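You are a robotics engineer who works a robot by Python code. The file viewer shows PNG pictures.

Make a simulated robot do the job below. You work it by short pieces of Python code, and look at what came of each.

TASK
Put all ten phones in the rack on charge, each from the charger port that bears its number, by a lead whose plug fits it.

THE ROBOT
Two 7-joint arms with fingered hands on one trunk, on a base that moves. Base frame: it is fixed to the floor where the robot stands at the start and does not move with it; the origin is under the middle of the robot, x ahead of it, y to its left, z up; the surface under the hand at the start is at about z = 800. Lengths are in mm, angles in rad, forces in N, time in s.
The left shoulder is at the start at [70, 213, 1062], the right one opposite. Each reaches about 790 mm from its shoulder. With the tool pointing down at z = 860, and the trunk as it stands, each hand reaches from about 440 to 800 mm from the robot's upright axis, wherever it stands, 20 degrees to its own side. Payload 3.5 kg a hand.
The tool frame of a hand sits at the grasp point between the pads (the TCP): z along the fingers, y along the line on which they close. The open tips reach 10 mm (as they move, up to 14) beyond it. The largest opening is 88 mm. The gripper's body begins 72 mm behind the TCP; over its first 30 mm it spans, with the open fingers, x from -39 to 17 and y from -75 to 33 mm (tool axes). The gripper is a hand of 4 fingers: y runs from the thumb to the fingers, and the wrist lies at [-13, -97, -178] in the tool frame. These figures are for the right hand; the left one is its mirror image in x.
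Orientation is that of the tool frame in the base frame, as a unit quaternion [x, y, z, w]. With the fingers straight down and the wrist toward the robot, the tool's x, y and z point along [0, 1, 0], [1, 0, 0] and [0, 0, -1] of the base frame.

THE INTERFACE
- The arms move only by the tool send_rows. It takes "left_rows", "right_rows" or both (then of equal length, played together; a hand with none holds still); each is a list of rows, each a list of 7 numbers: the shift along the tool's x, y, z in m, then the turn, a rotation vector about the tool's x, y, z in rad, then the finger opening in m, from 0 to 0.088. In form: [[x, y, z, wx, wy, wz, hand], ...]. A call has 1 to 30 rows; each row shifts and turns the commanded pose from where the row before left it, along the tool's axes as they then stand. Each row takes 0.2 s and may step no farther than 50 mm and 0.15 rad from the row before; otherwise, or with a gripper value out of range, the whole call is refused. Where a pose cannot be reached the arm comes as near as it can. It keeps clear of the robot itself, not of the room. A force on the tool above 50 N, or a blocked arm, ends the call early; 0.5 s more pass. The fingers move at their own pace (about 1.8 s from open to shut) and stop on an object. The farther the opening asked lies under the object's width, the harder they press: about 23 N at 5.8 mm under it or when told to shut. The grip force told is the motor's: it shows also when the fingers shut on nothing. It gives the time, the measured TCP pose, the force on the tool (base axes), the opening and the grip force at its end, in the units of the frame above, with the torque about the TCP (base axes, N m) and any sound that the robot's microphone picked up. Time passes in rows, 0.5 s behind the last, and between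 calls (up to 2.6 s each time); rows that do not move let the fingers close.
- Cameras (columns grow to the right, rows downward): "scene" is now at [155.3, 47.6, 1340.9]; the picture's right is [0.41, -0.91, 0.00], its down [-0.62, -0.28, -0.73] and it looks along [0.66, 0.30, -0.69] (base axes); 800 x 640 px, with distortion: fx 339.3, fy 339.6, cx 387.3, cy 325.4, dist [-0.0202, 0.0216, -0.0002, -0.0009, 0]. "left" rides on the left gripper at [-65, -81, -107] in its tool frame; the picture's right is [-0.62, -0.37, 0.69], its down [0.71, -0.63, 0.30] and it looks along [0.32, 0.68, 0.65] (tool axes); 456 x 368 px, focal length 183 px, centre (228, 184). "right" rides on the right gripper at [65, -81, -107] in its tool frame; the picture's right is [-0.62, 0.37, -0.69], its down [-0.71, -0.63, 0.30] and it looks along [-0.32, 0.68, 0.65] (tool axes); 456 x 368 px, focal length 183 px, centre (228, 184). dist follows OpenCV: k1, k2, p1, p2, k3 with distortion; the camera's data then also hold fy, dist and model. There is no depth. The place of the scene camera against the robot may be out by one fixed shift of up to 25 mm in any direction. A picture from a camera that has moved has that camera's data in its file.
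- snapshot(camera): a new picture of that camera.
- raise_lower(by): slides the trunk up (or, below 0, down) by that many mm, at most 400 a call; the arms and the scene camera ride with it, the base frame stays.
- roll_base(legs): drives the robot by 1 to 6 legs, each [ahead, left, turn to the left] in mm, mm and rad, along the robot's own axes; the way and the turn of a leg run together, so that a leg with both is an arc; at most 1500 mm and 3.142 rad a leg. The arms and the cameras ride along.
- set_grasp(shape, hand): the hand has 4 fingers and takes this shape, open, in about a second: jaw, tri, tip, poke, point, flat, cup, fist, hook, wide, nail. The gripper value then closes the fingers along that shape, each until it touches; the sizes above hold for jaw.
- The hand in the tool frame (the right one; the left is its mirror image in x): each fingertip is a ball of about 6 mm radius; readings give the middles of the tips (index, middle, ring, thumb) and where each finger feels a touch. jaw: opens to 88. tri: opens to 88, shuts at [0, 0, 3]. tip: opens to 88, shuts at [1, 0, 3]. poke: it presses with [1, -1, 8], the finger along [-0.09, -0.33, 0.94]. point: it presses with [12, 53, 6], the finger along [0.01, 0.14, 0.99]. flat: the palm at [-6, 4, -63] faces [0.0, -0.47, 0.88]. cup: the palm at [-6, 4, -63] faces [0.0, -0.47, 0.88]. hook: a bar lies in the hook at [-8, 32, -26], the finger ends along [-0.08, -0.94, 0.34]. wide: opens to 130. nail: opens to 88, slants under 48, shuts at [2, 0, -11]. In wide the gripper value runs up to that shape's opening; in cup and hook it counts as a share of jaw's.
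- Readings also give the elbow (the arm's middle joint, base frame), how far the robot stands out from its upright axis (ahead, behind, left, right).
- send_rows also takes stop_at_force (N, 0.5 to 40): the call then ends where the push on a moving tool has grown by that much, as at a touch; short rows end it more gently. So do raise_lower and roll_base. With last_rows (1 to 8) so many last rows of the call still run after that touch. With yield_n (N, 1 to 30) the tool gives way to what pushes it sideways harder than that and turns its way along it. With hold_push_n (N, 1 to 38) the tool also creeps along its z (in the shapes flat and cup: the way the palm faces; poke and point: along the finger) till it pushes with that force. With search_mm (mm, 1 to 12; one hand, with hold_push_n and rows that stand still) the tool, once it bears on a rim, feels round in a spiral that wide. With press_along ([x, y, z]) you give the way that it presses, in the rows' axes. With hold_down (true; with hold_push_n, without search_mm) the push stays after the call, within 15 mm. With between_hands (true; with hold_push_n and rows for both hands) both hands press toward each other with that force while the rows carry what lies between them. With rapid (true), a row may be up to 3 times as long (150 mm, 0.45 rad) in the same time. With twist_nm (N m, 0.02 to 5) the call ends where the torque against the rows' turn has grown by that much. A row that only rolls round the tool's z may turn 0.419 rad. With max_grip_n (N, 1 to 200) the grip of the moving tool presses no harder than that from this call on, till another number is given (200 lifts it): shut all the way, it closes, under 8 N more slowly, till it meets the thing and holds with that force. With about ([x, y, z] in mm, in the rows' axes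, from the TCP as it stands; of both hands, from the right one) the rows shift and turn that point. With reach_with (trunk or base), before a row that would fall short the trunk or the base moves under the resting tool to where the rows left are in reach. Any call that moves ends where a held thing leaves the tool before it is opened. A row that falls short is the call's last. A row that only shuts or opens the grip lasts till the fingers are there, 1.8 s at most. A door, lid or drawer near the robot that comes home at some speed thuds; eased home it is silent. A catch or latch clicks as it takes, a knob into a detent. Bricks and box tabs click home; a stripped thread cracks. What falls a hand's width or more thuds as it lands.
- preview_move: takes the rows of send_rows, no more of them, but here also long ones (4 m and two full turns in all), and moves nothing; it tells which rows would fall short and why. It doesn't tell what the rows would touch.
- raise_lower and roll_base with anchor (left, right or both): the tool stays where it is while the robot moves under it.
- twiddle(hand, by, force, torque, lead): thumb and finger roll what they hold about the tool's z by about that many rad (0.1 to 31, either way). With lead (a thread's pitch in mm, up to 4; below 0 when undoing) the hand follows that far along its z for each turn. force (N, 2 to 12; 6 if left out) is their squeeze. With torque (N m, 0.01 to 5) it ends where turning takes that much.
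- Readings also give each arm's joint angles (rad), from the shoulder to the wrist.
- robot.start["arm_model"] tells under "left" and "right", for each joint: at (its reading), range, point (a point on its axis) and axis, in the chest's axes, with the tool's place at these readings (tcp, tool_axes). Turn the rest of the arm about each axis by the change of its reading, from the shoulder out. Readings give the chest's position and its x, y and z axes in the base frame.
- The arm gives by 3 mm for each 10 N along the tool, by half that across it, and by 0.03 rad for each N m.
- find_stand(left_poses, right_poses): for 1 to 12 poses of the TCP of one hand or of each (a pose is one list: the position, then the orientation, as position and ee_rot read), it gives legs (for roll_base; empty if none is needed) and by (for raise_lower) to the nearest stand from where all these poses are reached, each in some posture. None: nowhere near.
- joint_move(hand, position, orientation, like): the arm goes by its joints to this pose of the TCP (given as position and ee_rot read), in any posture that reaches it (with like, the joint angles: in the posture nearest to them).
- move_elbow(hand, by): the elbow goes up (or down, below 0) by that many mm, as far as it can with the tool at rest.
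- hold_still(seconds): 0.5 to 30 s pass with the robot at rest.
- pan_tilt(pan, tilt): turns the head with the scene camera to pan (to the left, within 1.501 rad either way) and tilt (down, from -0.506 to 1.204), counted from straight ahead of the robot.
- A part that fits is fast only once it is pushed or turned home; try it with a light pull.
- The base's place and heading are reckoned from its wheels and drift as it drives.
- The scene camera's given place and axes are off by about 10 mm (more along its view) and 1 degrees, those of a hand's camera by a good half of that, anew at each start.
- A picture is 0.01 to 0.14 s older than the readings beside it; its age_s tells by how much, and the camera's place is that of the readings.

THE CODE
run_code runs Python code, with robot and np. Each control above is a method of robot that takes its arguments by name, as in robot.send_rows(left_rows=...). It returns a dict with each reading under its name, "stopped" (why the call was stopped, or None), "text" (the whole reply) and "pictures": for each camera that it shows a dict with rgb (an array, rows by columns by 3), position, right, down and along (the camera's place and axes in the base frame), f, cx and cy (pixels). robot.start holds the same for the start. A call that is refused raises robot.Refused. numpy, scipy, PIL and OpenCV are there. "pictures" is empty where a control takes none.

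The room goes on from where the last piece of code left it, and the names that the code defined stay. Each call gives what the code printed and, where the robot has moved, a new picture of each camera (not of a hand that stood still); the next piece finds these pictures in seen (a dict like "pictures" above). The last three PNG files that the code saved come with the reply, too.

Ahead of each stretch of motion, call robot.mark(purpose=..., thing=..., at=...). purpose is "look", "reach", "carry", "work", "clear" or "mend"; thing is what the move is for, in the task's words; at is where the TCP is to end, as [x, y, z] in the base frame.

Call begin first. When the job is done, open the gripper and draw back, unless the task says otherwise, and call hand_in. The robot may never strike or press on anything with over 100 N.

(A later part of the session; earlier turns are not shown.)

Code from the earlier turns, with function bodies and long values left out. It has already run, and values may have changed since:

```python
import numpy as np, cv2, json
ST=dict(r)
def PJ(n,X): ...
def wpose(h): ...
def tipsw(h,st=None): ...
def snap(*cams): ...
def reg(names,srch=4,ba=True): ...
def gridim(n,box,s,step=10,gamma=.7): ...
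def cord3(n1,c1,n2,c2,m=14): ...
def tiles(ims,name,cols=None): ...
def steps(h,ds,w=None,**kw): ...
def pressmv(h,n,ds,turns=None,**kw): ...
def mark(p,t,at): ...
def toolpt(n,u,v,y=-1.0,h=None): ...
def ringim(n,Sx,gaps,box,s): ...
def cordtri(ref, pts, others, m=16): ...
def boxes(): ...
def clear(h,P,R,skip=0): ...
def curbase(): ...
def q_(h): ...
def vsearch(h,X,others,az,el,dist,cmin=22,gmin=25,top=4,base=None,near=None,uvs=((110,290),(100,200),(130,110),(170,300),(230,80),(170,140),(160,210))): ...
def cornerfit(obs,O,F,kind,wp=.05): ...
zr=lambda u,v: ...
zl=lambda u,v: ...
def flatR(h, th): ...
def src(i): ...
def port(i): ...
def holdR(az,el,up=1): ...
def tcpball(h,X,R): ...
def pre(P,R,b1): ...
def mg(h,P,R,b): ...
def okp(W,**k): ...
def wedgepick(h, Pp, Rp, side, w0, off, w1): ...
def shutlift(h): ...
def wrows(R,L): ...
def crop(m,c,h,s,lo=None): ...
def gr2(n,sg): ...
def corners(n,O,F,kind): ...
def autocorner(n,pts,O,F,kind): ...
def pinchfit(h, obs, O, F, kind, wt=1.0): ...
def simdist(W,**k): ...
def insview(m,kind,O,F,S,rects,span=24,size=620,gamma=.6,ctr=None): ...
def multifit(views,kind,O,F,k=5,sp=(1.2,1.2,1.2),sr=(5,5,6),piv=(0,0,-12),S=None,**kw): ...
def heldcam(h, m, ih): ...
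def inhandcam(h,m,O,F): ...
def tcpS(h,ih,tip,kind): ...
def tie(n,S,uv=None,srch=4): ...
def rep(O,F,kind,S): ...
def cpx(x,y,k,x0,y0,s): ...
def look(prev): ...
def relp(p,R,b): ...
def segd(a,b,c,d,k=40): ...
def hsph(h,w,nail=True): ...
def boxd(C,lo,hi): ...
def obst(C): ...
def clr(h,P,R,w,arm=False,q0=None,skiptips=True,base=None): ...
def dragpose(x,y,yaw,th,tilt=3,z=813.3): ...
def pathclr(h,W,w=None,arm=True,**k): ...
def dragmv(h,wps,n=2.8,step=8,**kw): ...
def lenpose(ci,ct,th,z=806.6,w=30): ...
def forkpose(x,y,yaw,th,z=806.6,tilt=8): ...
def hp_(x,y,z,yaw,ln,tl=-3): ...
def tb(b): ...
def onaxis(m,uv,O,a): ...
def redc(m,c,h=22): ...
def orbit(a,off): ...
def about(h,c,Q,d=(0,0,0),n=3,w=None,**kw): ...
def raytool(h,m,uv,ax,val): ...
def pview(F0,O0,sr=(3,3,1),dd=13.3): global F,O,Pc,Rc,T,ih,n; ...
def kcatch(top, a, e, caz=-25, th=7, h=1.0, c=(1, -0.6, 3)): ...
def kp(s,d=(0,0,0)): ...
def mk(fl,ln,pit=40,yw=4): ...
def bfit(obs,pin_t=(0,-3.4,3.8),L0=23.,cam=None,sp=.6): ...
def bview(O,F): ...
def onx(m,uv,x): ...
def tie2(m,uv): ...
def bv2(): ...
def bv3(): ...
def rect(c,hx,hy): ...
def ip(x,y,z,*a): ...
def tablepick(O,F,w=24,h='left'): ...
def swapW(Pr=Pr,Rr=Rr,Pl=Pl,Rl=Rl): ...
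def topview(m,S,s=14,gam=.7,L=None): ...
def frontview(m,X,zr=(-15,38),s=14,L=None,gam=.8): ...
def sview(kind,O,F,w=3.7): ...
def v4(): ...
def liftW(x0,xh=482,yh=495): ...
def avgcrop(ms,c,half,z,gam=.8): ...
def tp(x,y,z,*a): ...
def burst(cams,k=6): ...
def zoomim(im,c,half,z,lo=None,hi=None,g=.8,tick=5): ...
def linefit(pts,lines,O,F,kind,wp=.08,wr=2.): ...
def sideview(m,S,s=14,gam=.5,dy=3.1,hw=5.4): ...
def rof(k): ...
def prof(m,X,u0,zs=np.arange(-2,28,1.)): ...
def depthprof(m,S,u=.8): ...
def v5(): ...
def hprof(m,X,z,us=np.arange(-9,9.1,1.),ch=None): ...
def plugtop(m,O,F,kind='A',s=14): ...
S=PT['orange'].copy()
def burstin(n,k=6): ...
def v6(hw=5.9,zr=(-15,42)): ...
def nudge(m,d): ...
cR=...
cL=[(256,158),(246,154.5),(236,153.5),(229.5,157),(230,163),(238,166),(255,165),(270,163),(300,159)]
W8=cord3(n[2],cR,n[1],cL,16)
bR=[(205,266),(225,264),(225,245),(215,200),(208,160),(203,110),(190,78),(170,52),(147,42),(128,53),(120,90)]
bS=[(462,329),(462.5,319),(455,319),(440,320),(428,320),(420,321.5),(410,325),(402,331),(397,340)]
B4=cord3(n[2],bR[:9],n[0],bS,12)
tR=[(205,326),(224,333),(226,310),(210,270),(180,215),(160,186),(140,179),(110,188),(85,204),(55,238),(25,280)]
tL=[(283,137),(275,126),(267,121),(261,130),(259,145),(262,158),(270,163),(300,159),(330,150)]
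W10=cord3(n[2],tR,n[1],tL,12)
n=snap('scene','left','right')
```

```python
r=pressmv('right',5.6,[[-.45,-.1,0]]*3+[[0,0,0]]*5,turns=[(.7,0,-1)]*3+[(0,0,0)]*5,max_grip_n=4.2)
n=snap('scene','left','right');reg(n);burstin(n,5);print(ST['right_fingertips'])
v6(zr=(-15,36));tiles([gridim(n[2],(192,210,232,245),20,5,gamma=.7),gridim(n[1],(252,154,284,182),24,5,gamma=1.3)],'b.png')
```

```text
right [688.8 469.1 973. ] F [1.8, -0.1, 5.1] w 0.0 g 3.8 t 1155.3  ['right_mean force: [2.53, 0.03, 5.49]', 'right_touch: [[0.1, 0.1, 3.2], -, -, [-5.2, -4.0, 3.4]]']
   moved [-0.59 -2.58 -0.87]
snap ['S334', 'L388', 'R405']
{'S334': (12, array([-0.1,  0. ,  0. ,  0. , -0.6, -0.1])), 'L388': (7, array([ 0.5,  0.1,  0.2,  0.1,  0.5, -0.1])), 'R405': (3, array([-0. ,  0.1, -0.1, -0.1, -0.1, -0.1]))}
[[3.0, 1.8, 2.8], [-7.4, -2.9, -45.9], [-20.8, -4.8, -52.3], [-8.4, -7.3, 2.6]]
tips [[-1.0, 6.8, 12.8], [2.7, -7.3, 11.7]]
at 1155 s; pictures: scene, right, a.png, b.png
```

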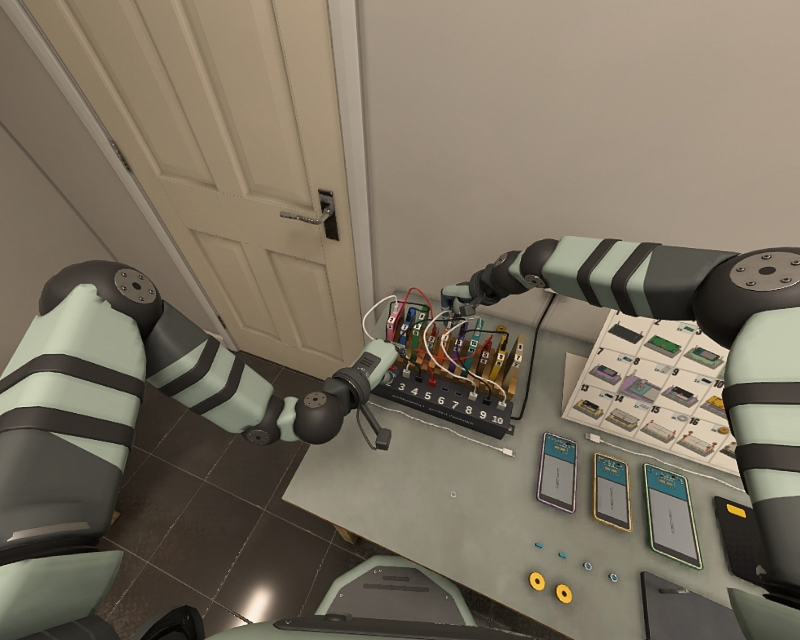

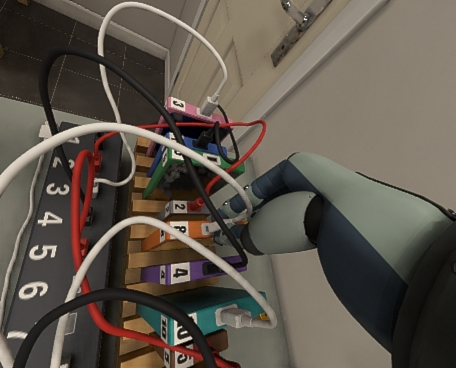

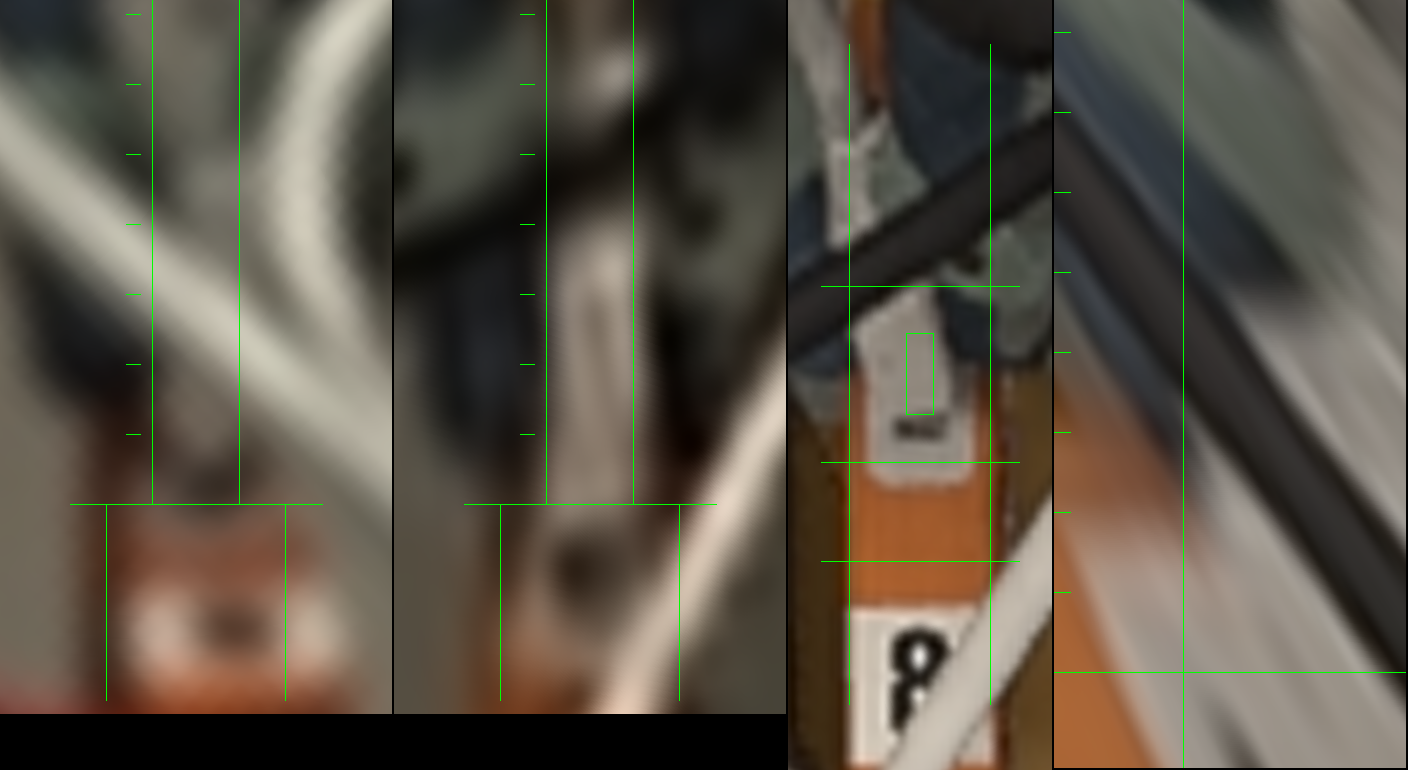

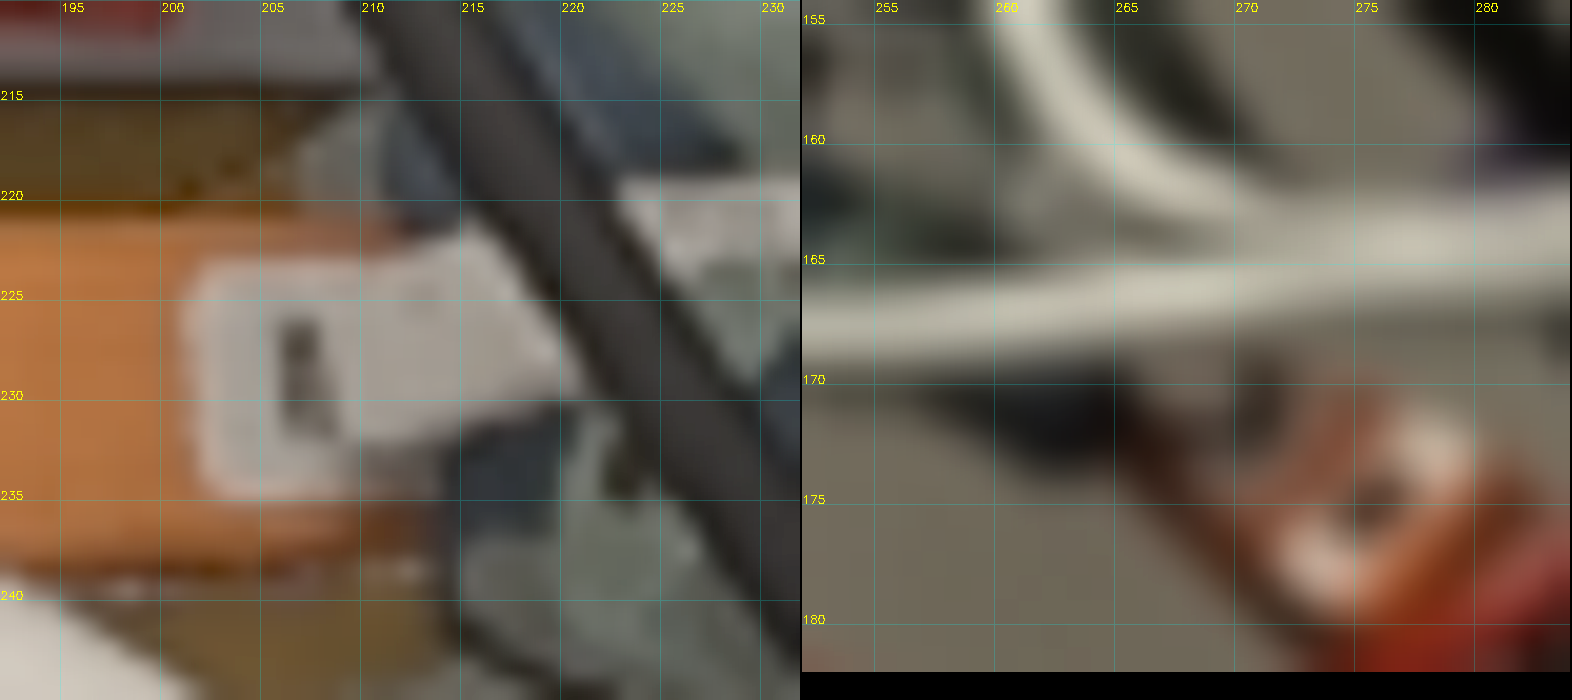

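```python
r=pressmv('right',5.5,[[.55,0,0]]*3+[[0,0,0]]*5,turns=[(0,0,-2)]*3+[(0,0,0)]*5,max_grip_n=2.5)
n=snap('scene','left','right');reg(n);burstin(n,5);print(ST['right_fingertips'])
v6(zr=(-15,36));tiles([gridim(n[2],(192,210,232,245),20,5,gamma=.7),gridim(n[1],(252,154,284,182),24,5,gamma=1.3)],'b.png')
```

```text
right [688.4 470.1 973.2] F [1.7, 0.8, 5.4] w 0.0 g 2.3 t 1157.5  ['right_mean force: [1.45, 0.44, 5.23]', 'right_touch: [[-0.8, -2.3, 2.6], -, -, [-5.0, -5.9, 1.9]]']
   moved [-0.02 -0.23 -0.23]
snap ['S335', 'L389', 'R406']
{'S335': (12, array([-0.1,  0. ,  0. ,  0.1, -0.6, -0.2])), 'L389': (7, array([ 0.5,  0.1,  0.1,  0.1,  0.5, -0. ])), 'R406': (4, array([ 0.1,  0. ,  0.2,  0.2,  0.1, -0.1]))}
[[1.6, -0.5, 3.4], [-6.9, -2.9, -44.2], [-21.0, -5.2, -49.8], [-8.6, -9.0, 3.9]]
tips [[-0.6, 4.0, 12.2], [1.0, -9.1, 10.6]]
at 1157 s; pictures: scene, right, a.png, b.png
```

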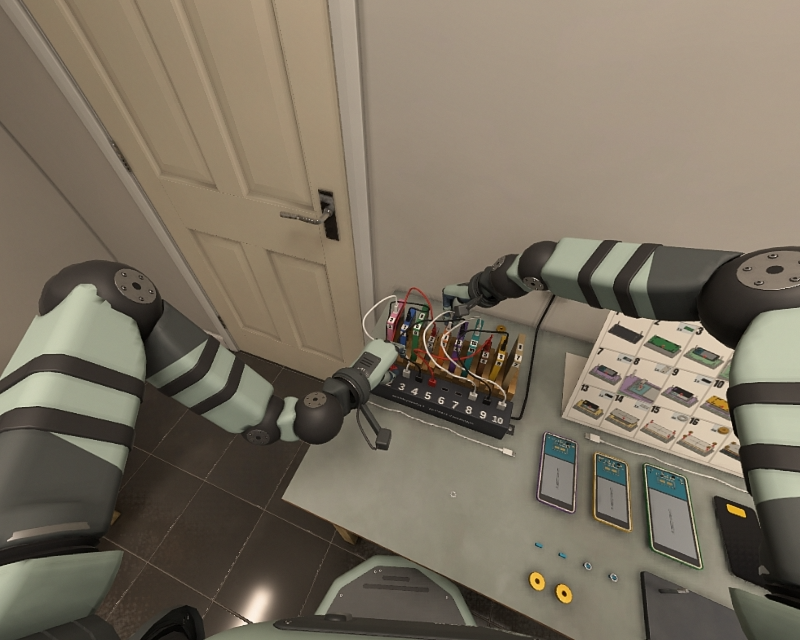

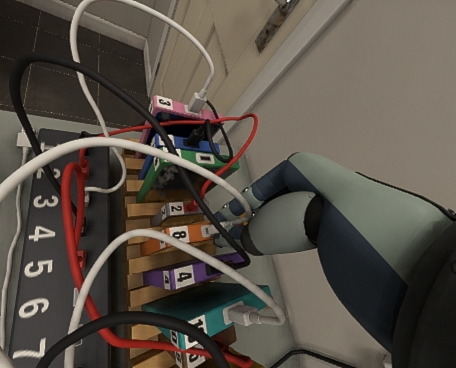

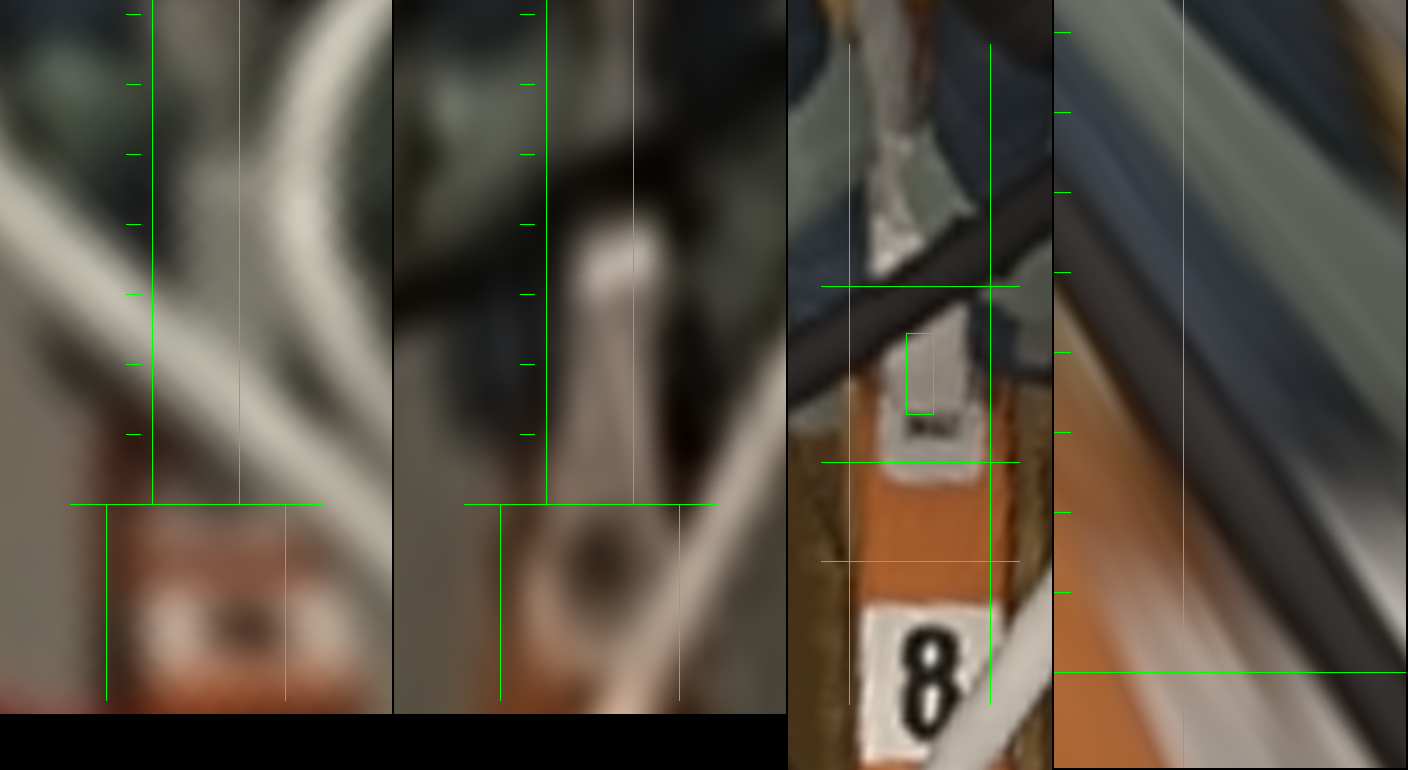

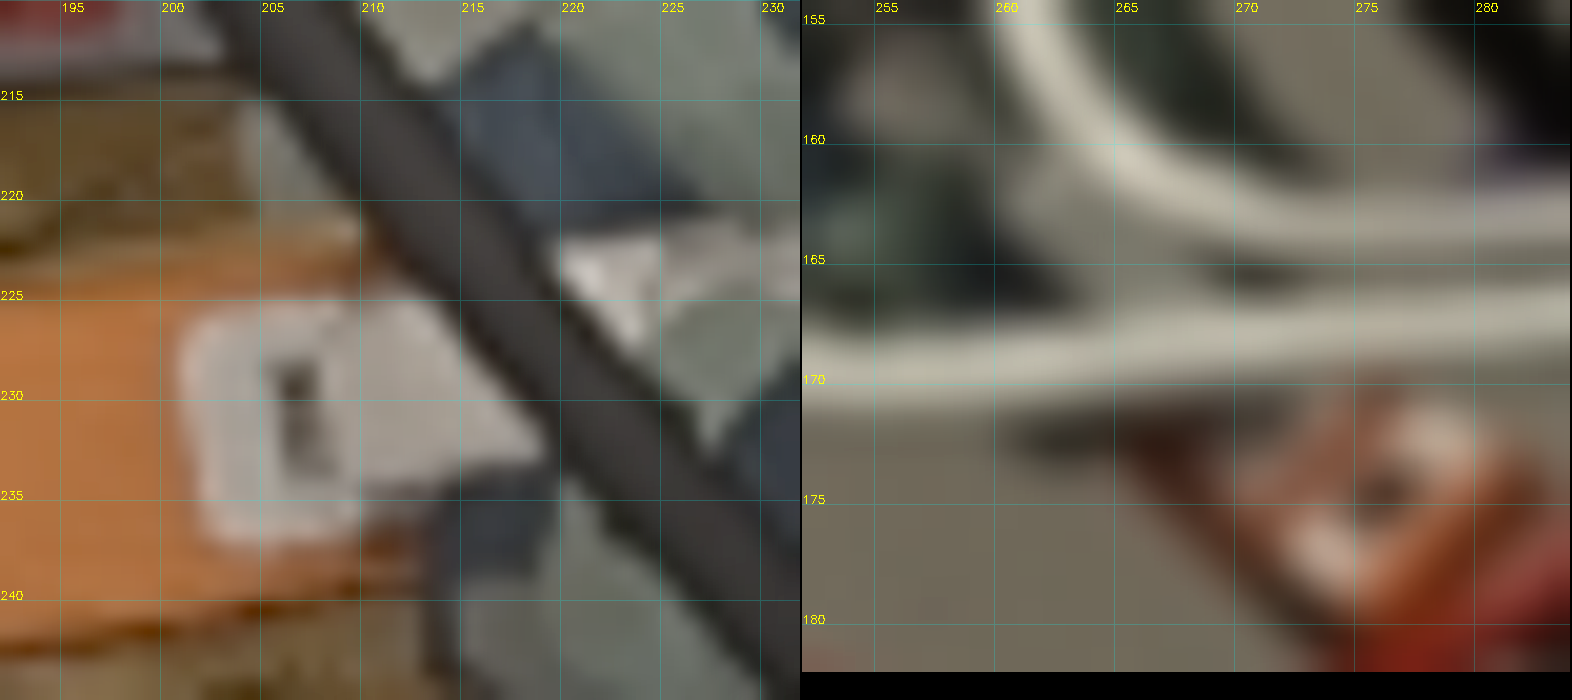

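```python
r=pressmv('right',1.2,[[.4,.3,1.3],[.5,.3,1.1],[.5,.1,0],[.3,0,0],[0,0,0]],turns=[(0,0,0),(-.7,0,-1),(-.7,0,-1.5),(-.6,0,-1.5),(0,0,0)],max_grip_n=1.6)
n=snap('scene','left','right');reg(n);burstin(n,5);print(ST['right_fingertips'])
v6(zr=(-15,36));tiles([gridim(n[2],(192,210,232,245),20,5,gamma=.7),gridim(n[1],(252,154,284,182),24,5,gamma=1.3)],'b.png')
```

```text
right [689.7 470.9 975. ] F [-0.3, 1.0, 0.7] w 0.0 g 1.8 t 1158.8  ['right_touch: [[-0.1, 0.0, 2.7], -, -, [-4.6, -5.5, 3.2]]']
   moved [0.52 0.91 1.53]
snap ['S336', 'L390', 'R407']
{'S336': (12, array([-0.1,  0. ,  0. , -0. , -0.6, -0.1])), 'L390': (7, array([ 0.4,  0.1,  0.2,  0.1,  0.3, -0. ])), 'R407': (4, array([-0.1,  0.7,  0. , -0.3, -0.2, -1. ]))}
[[1.8, 1.4, 2.5], [-7.7, -3.3, -43.3], [-20.7, -4.8, -48.4], [-7.8, -7.7, 3.6]]
tips [[1.8, 6.6, 14.2], [1.5, -6.6, 12.5]]
at 1159 s; pictures: scene, right, a.png, b.png
```

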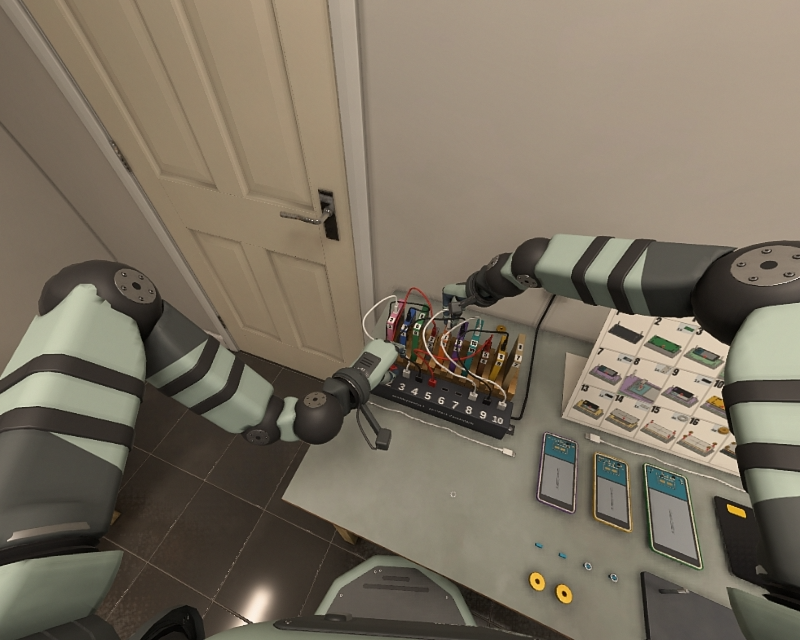

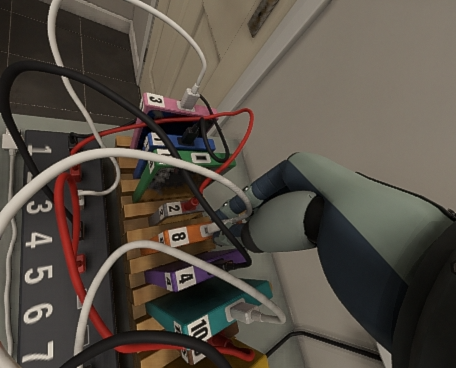

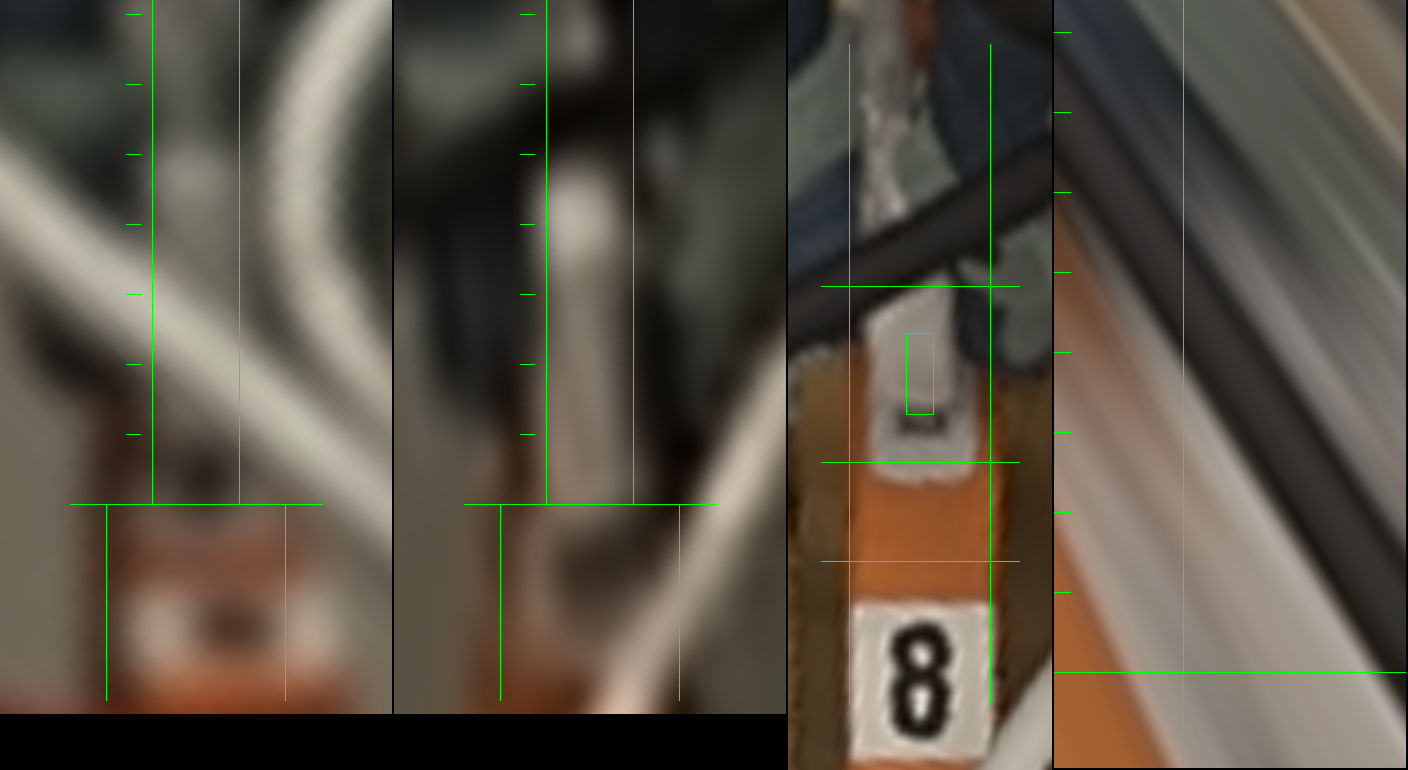

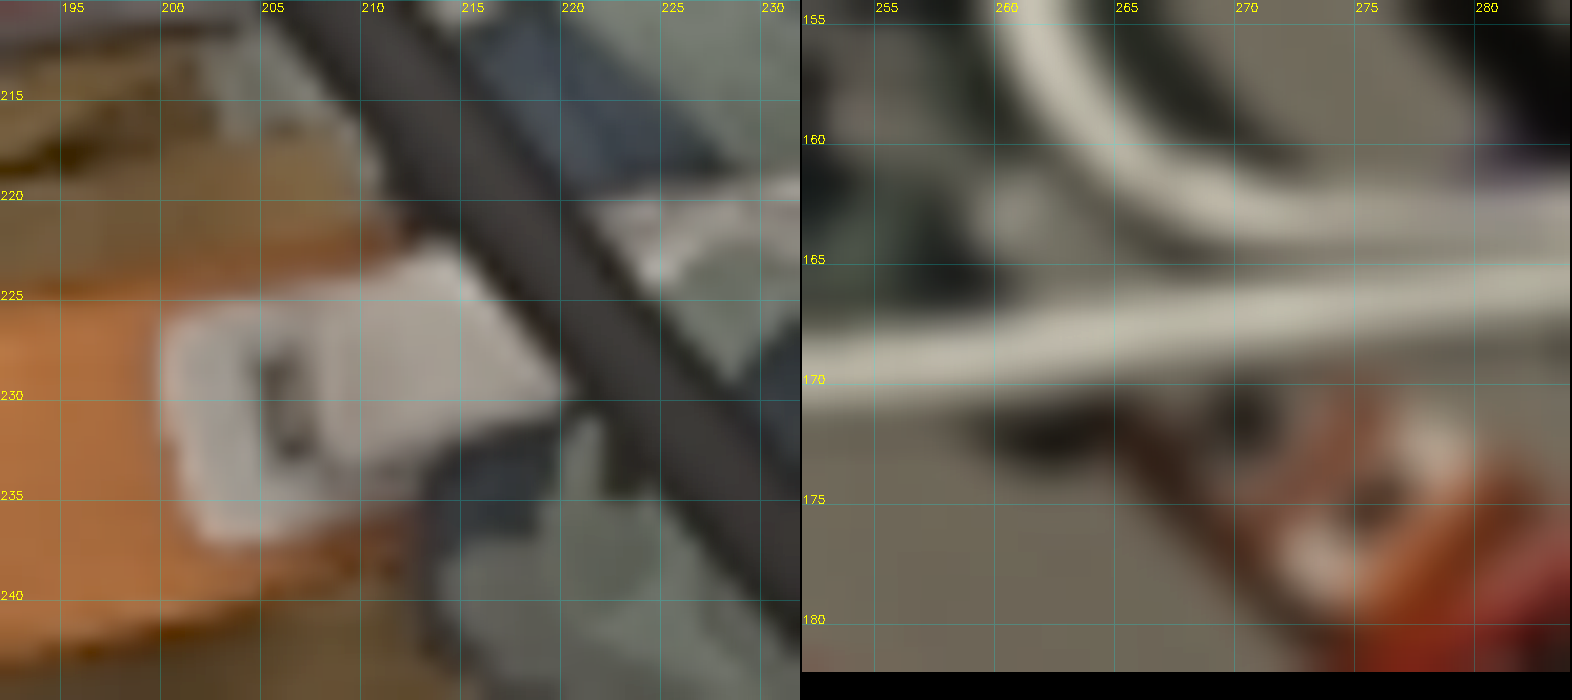

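```python
r=pressmv('right',5.8,[[-.1,-.15,-.4]]*3+[[0,0,0]]*5,max_grip_n=2.6)
n=snap('scene','left','right');reg(n);burstin(n,5);print(ST['right_fingertips'])
v6(zr=(-15,36));tiles([gridim(n[2],(192,210,232,245),20,5,gamma=.7),gridim(n[1],(252,154,284,182),24,5,gamma=1.3)],'b.png')
```

```text
right [690.8 471.1 973.7] F [0.4, -0.8, 5.5] w 0.0 g 3.2 t 1160.8  ['right_mean force: [0.97, 0.06, 5.9]', 'right_touch: [[-1.0, -0.3, 2.7], -, -, [-5.8, -6.7, 3.7]]']
   moved [ 0.68 -0.06 -1.07]
snap ['S337', 'L391', 'R408']
{'S337': (12, array([-0.1,  0. ,  0. ,  0.1, -0.7, -0.1])), 'L391': (7, array([0.5, 0.1, 0. , 0. , 0.5, 0. ])), 'R408': (3, array([-0.1,  0.7, -0.3, -0.7, -0.3, -0.5]))}
[[1.8, 1.4, 2.5], [-7.0, -3.1, -44.3], [-20.4, -4.4, -49.5], [-7.8, -7.7, 3.6]]
tips [[2.4, 7.0, 13.1], [2.1, -6.2, 11.4]]
at 1161 s; pictures: scene, a.png, b.png
```

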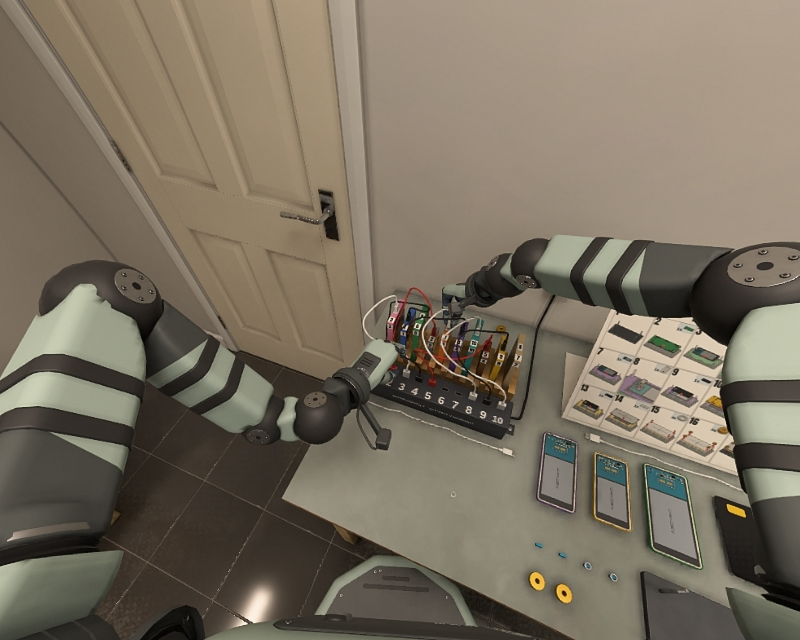

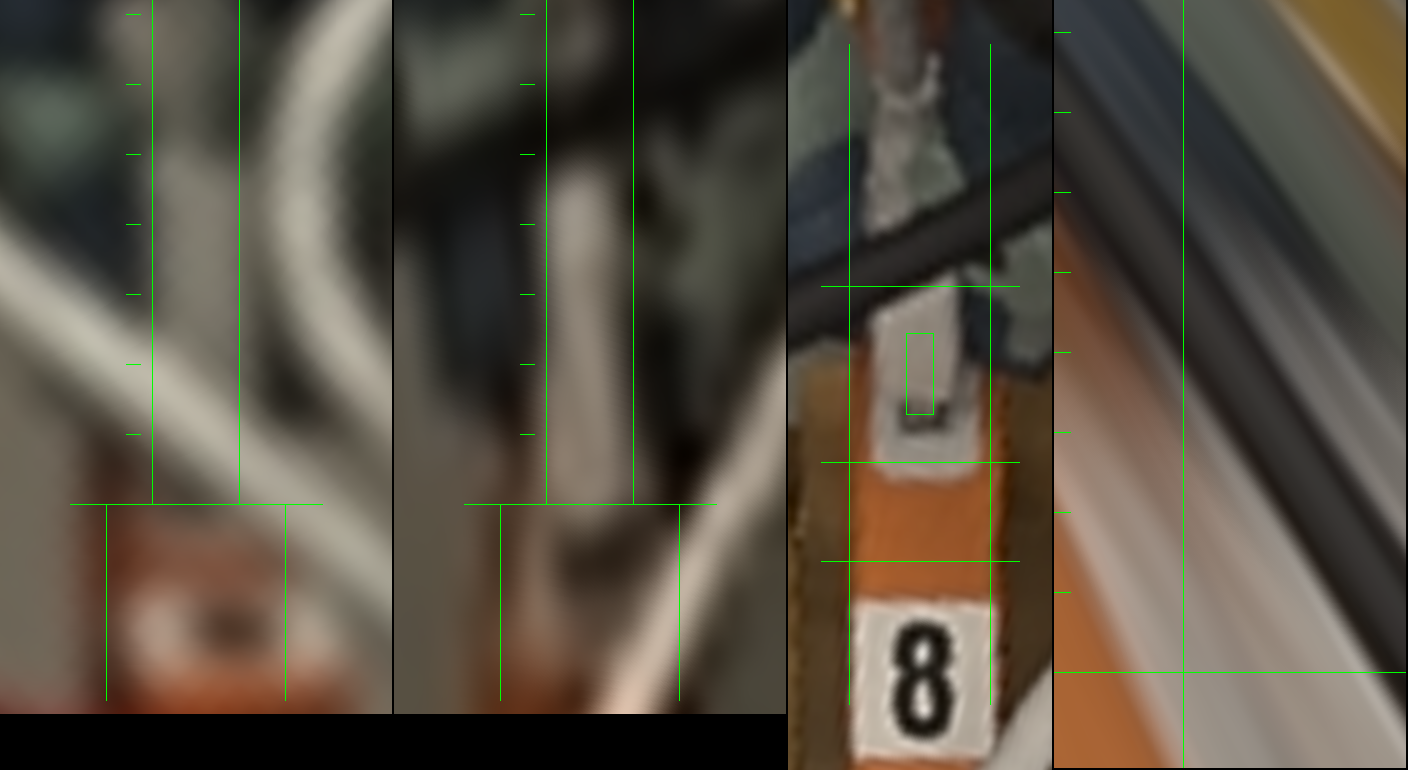

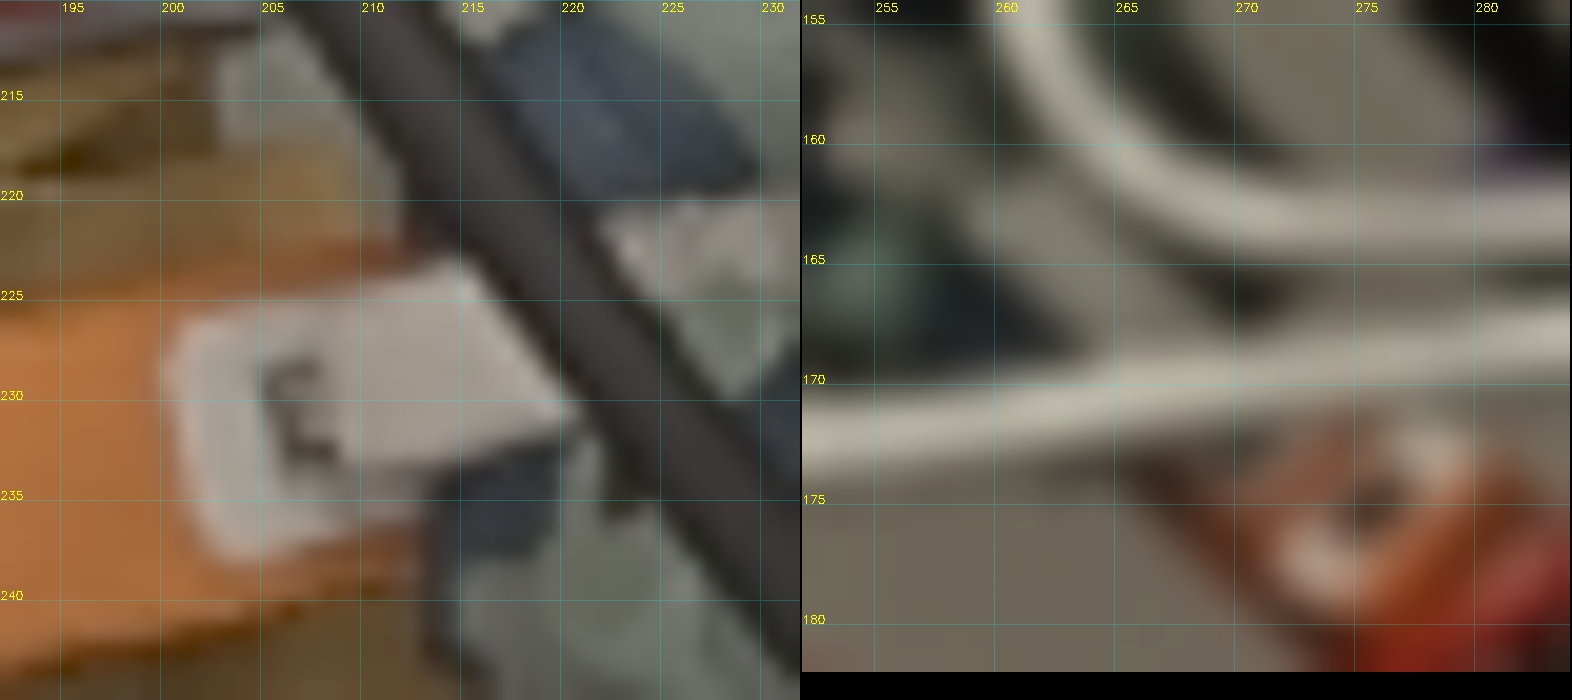

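```python
r=steps('right',[[-.25,-.25,-.8]]*4+[[0,0,0]]*3,max_grip_n=4.2)
n=snap('scene','left','right');reg(n);burstin(n,5);print(ST['right_fingertips'])
v6(zr=(-15,36));tiles([gridim(n[2],(192,210,232,245),20,5,gamma=.7),gridim(n[1],(252,154,284,182),24,5,gamma=1.3)],'b.png')
```

```text
right [691.  469.6 971.5] F [2.6, 0.8, 8.7] w 0.0 g 4.2 t 1162.3  ['right_mean force: [2.37, 0.53, 7.81]', 'right_touch: [[0.6, 0.1, 2.8], -, -, [-5.4, -5.2, 0.5]]']
   moved [ 0.41 -1.93 -2.18]
snap ['S338', 'L392', 'R409']
{'S338': (12, array([-0.1,  0. ,  0. ,  0.1, -0.5, -0.1])), 'L392': (7, array([ 0.5,  0.1,  0. , -0. ,  0.5, -0. ])), 'R409': (3, array([-0.2,  0.5, -0.7, -0.9, -0.5, -0.1]))}
[[3.8, 1.2, 2.7], [-6.8, -2.8, -45.8], [-21.0, -5.6, -52.5], [-7.2, -7.1, 3.2]]
tips [[0.8, 7.0, 11.1], [2.2, -6.6, 9.7]]
at 1162 s; pictures: scene, a.png, b.png
```

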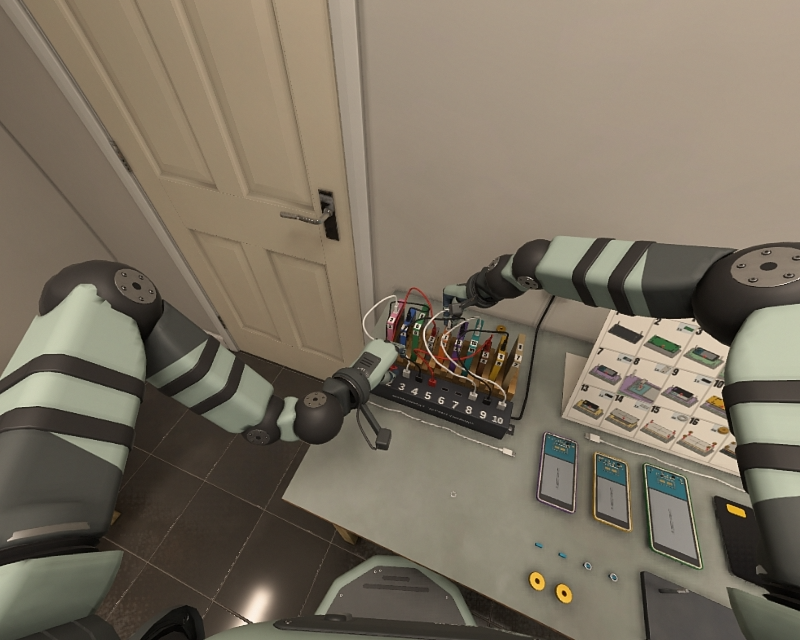

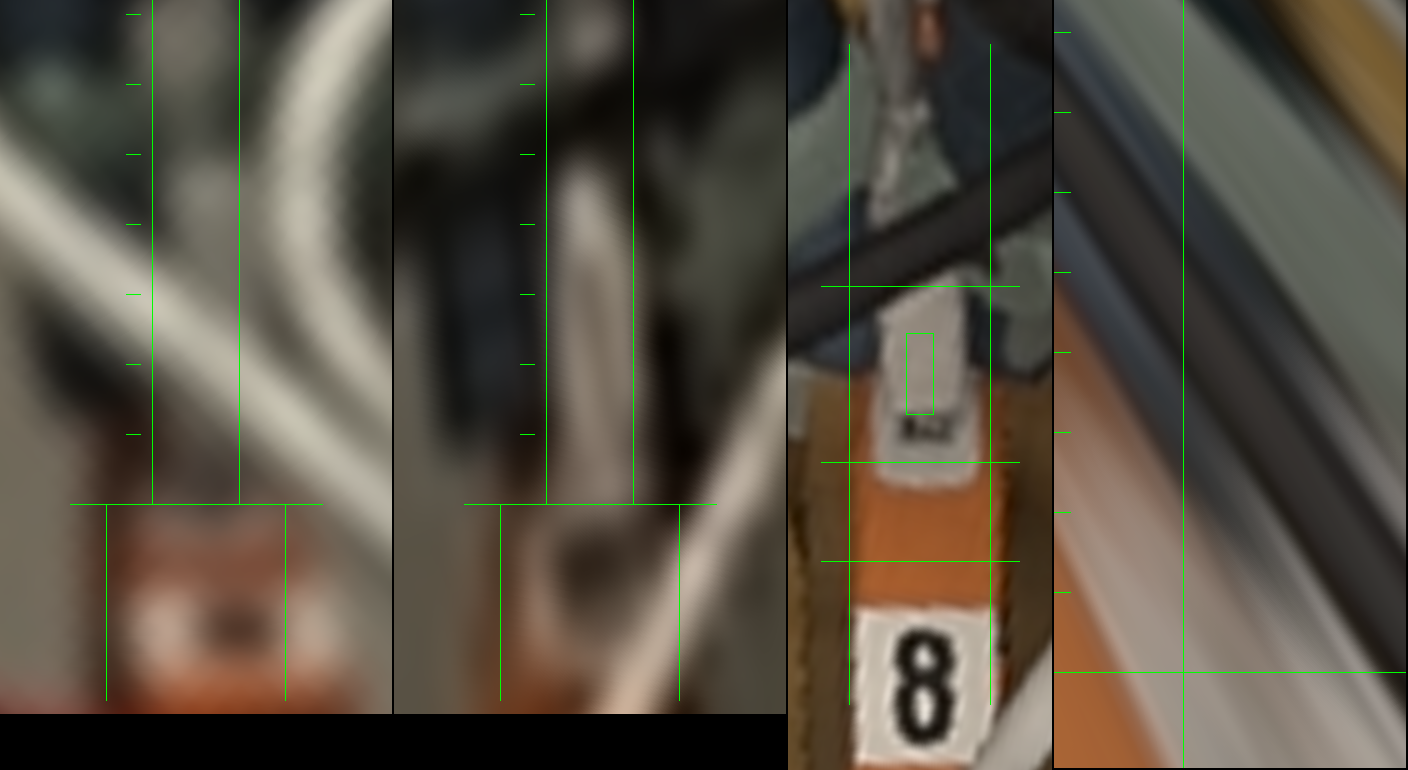

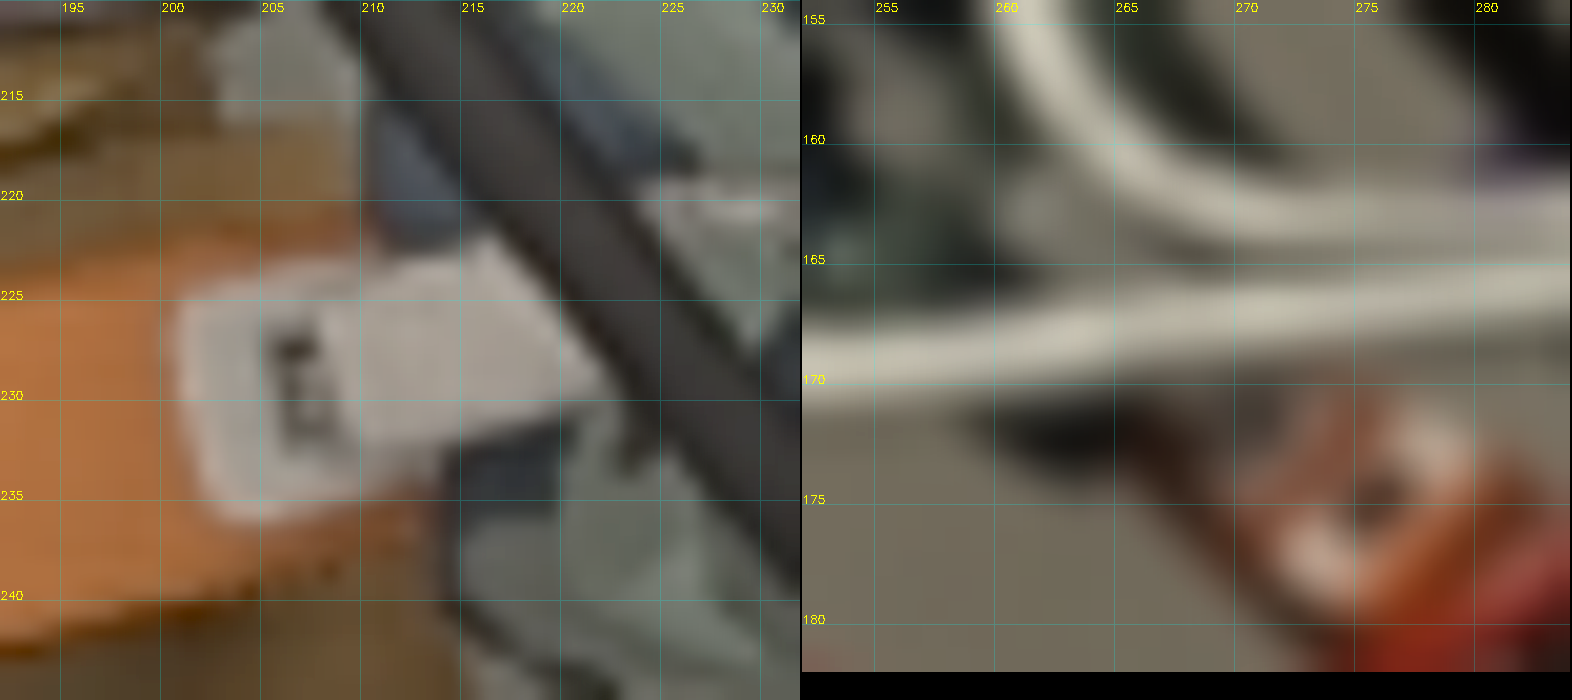

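```python
r=steps('right',[[.5,.2,-.3],[.4,.1,0],[0,0,0],[0,0,0]])
r=steps('right',[[0,.2,1.5],[0,.2,1.4],[0,.1,1.2],[0,0,.8],[0,0,0],[0,0,0],[0,0,0]],max_grip_n=2.5)
n=snap('scene','left','right');reg(n);burstin(n,5);print(ST['right_fingertips'])
v6(zr=(-15,36));tiles([gridim(n[2],(192,210,232,245),20,5,gamma=.7),gridim(n[1],(252,154,284,182),24,5,gamma=1.3)],'b.png')
```

```text
right [691.7 470.4 971.6] F [1.5, 0.8, 9.1] w 0.0 g 3.9 t 1163.2  ['right_mean force: [1.46, -0.07, 9.12]', 'right_touch: [[0.1, -1.2, 2.7], -, -, [-4.9, -4.1, 1.9]]']
   moved [1.11 0.27 0.07]
right [689.4 469.2 972.4] F [0.4, 0.9, 0.7] w 0.0 g 2.4 t 1164.7  ['right_mean force: [0.97, 0.29, 0.67]', 'right_touch: [[0.0, -1.6, 3.6], -, -, [-5.8, -5.9, 2.7]]']
   moved [-2.31 -1.28  0.8 ]
snap ['S339', 'L393', 'R410']
{'S339': (12, array([-0.1,  0. ,  0.1,  0. , -0.6, -0. ])), 'L393': (7, array([ 0.4,  0. ,  0.3,  0.2,  0.3, -0. ])), 'R410': (5, array([-0.5, -0.2, -0.6, -0.1, -0.8,  0.3]))}
[[1.7, 1.2, 2.5], [-6.6, -3.2, -43.0], [-20.4, -4.7, -49.7], [-8.9, -8.2, 3.6]]
tips [[2.2, 5.4, 11.9], [2.4, -8.7, 10.2]]
at 1165 s; pictures: scene, a.png, b.png
```

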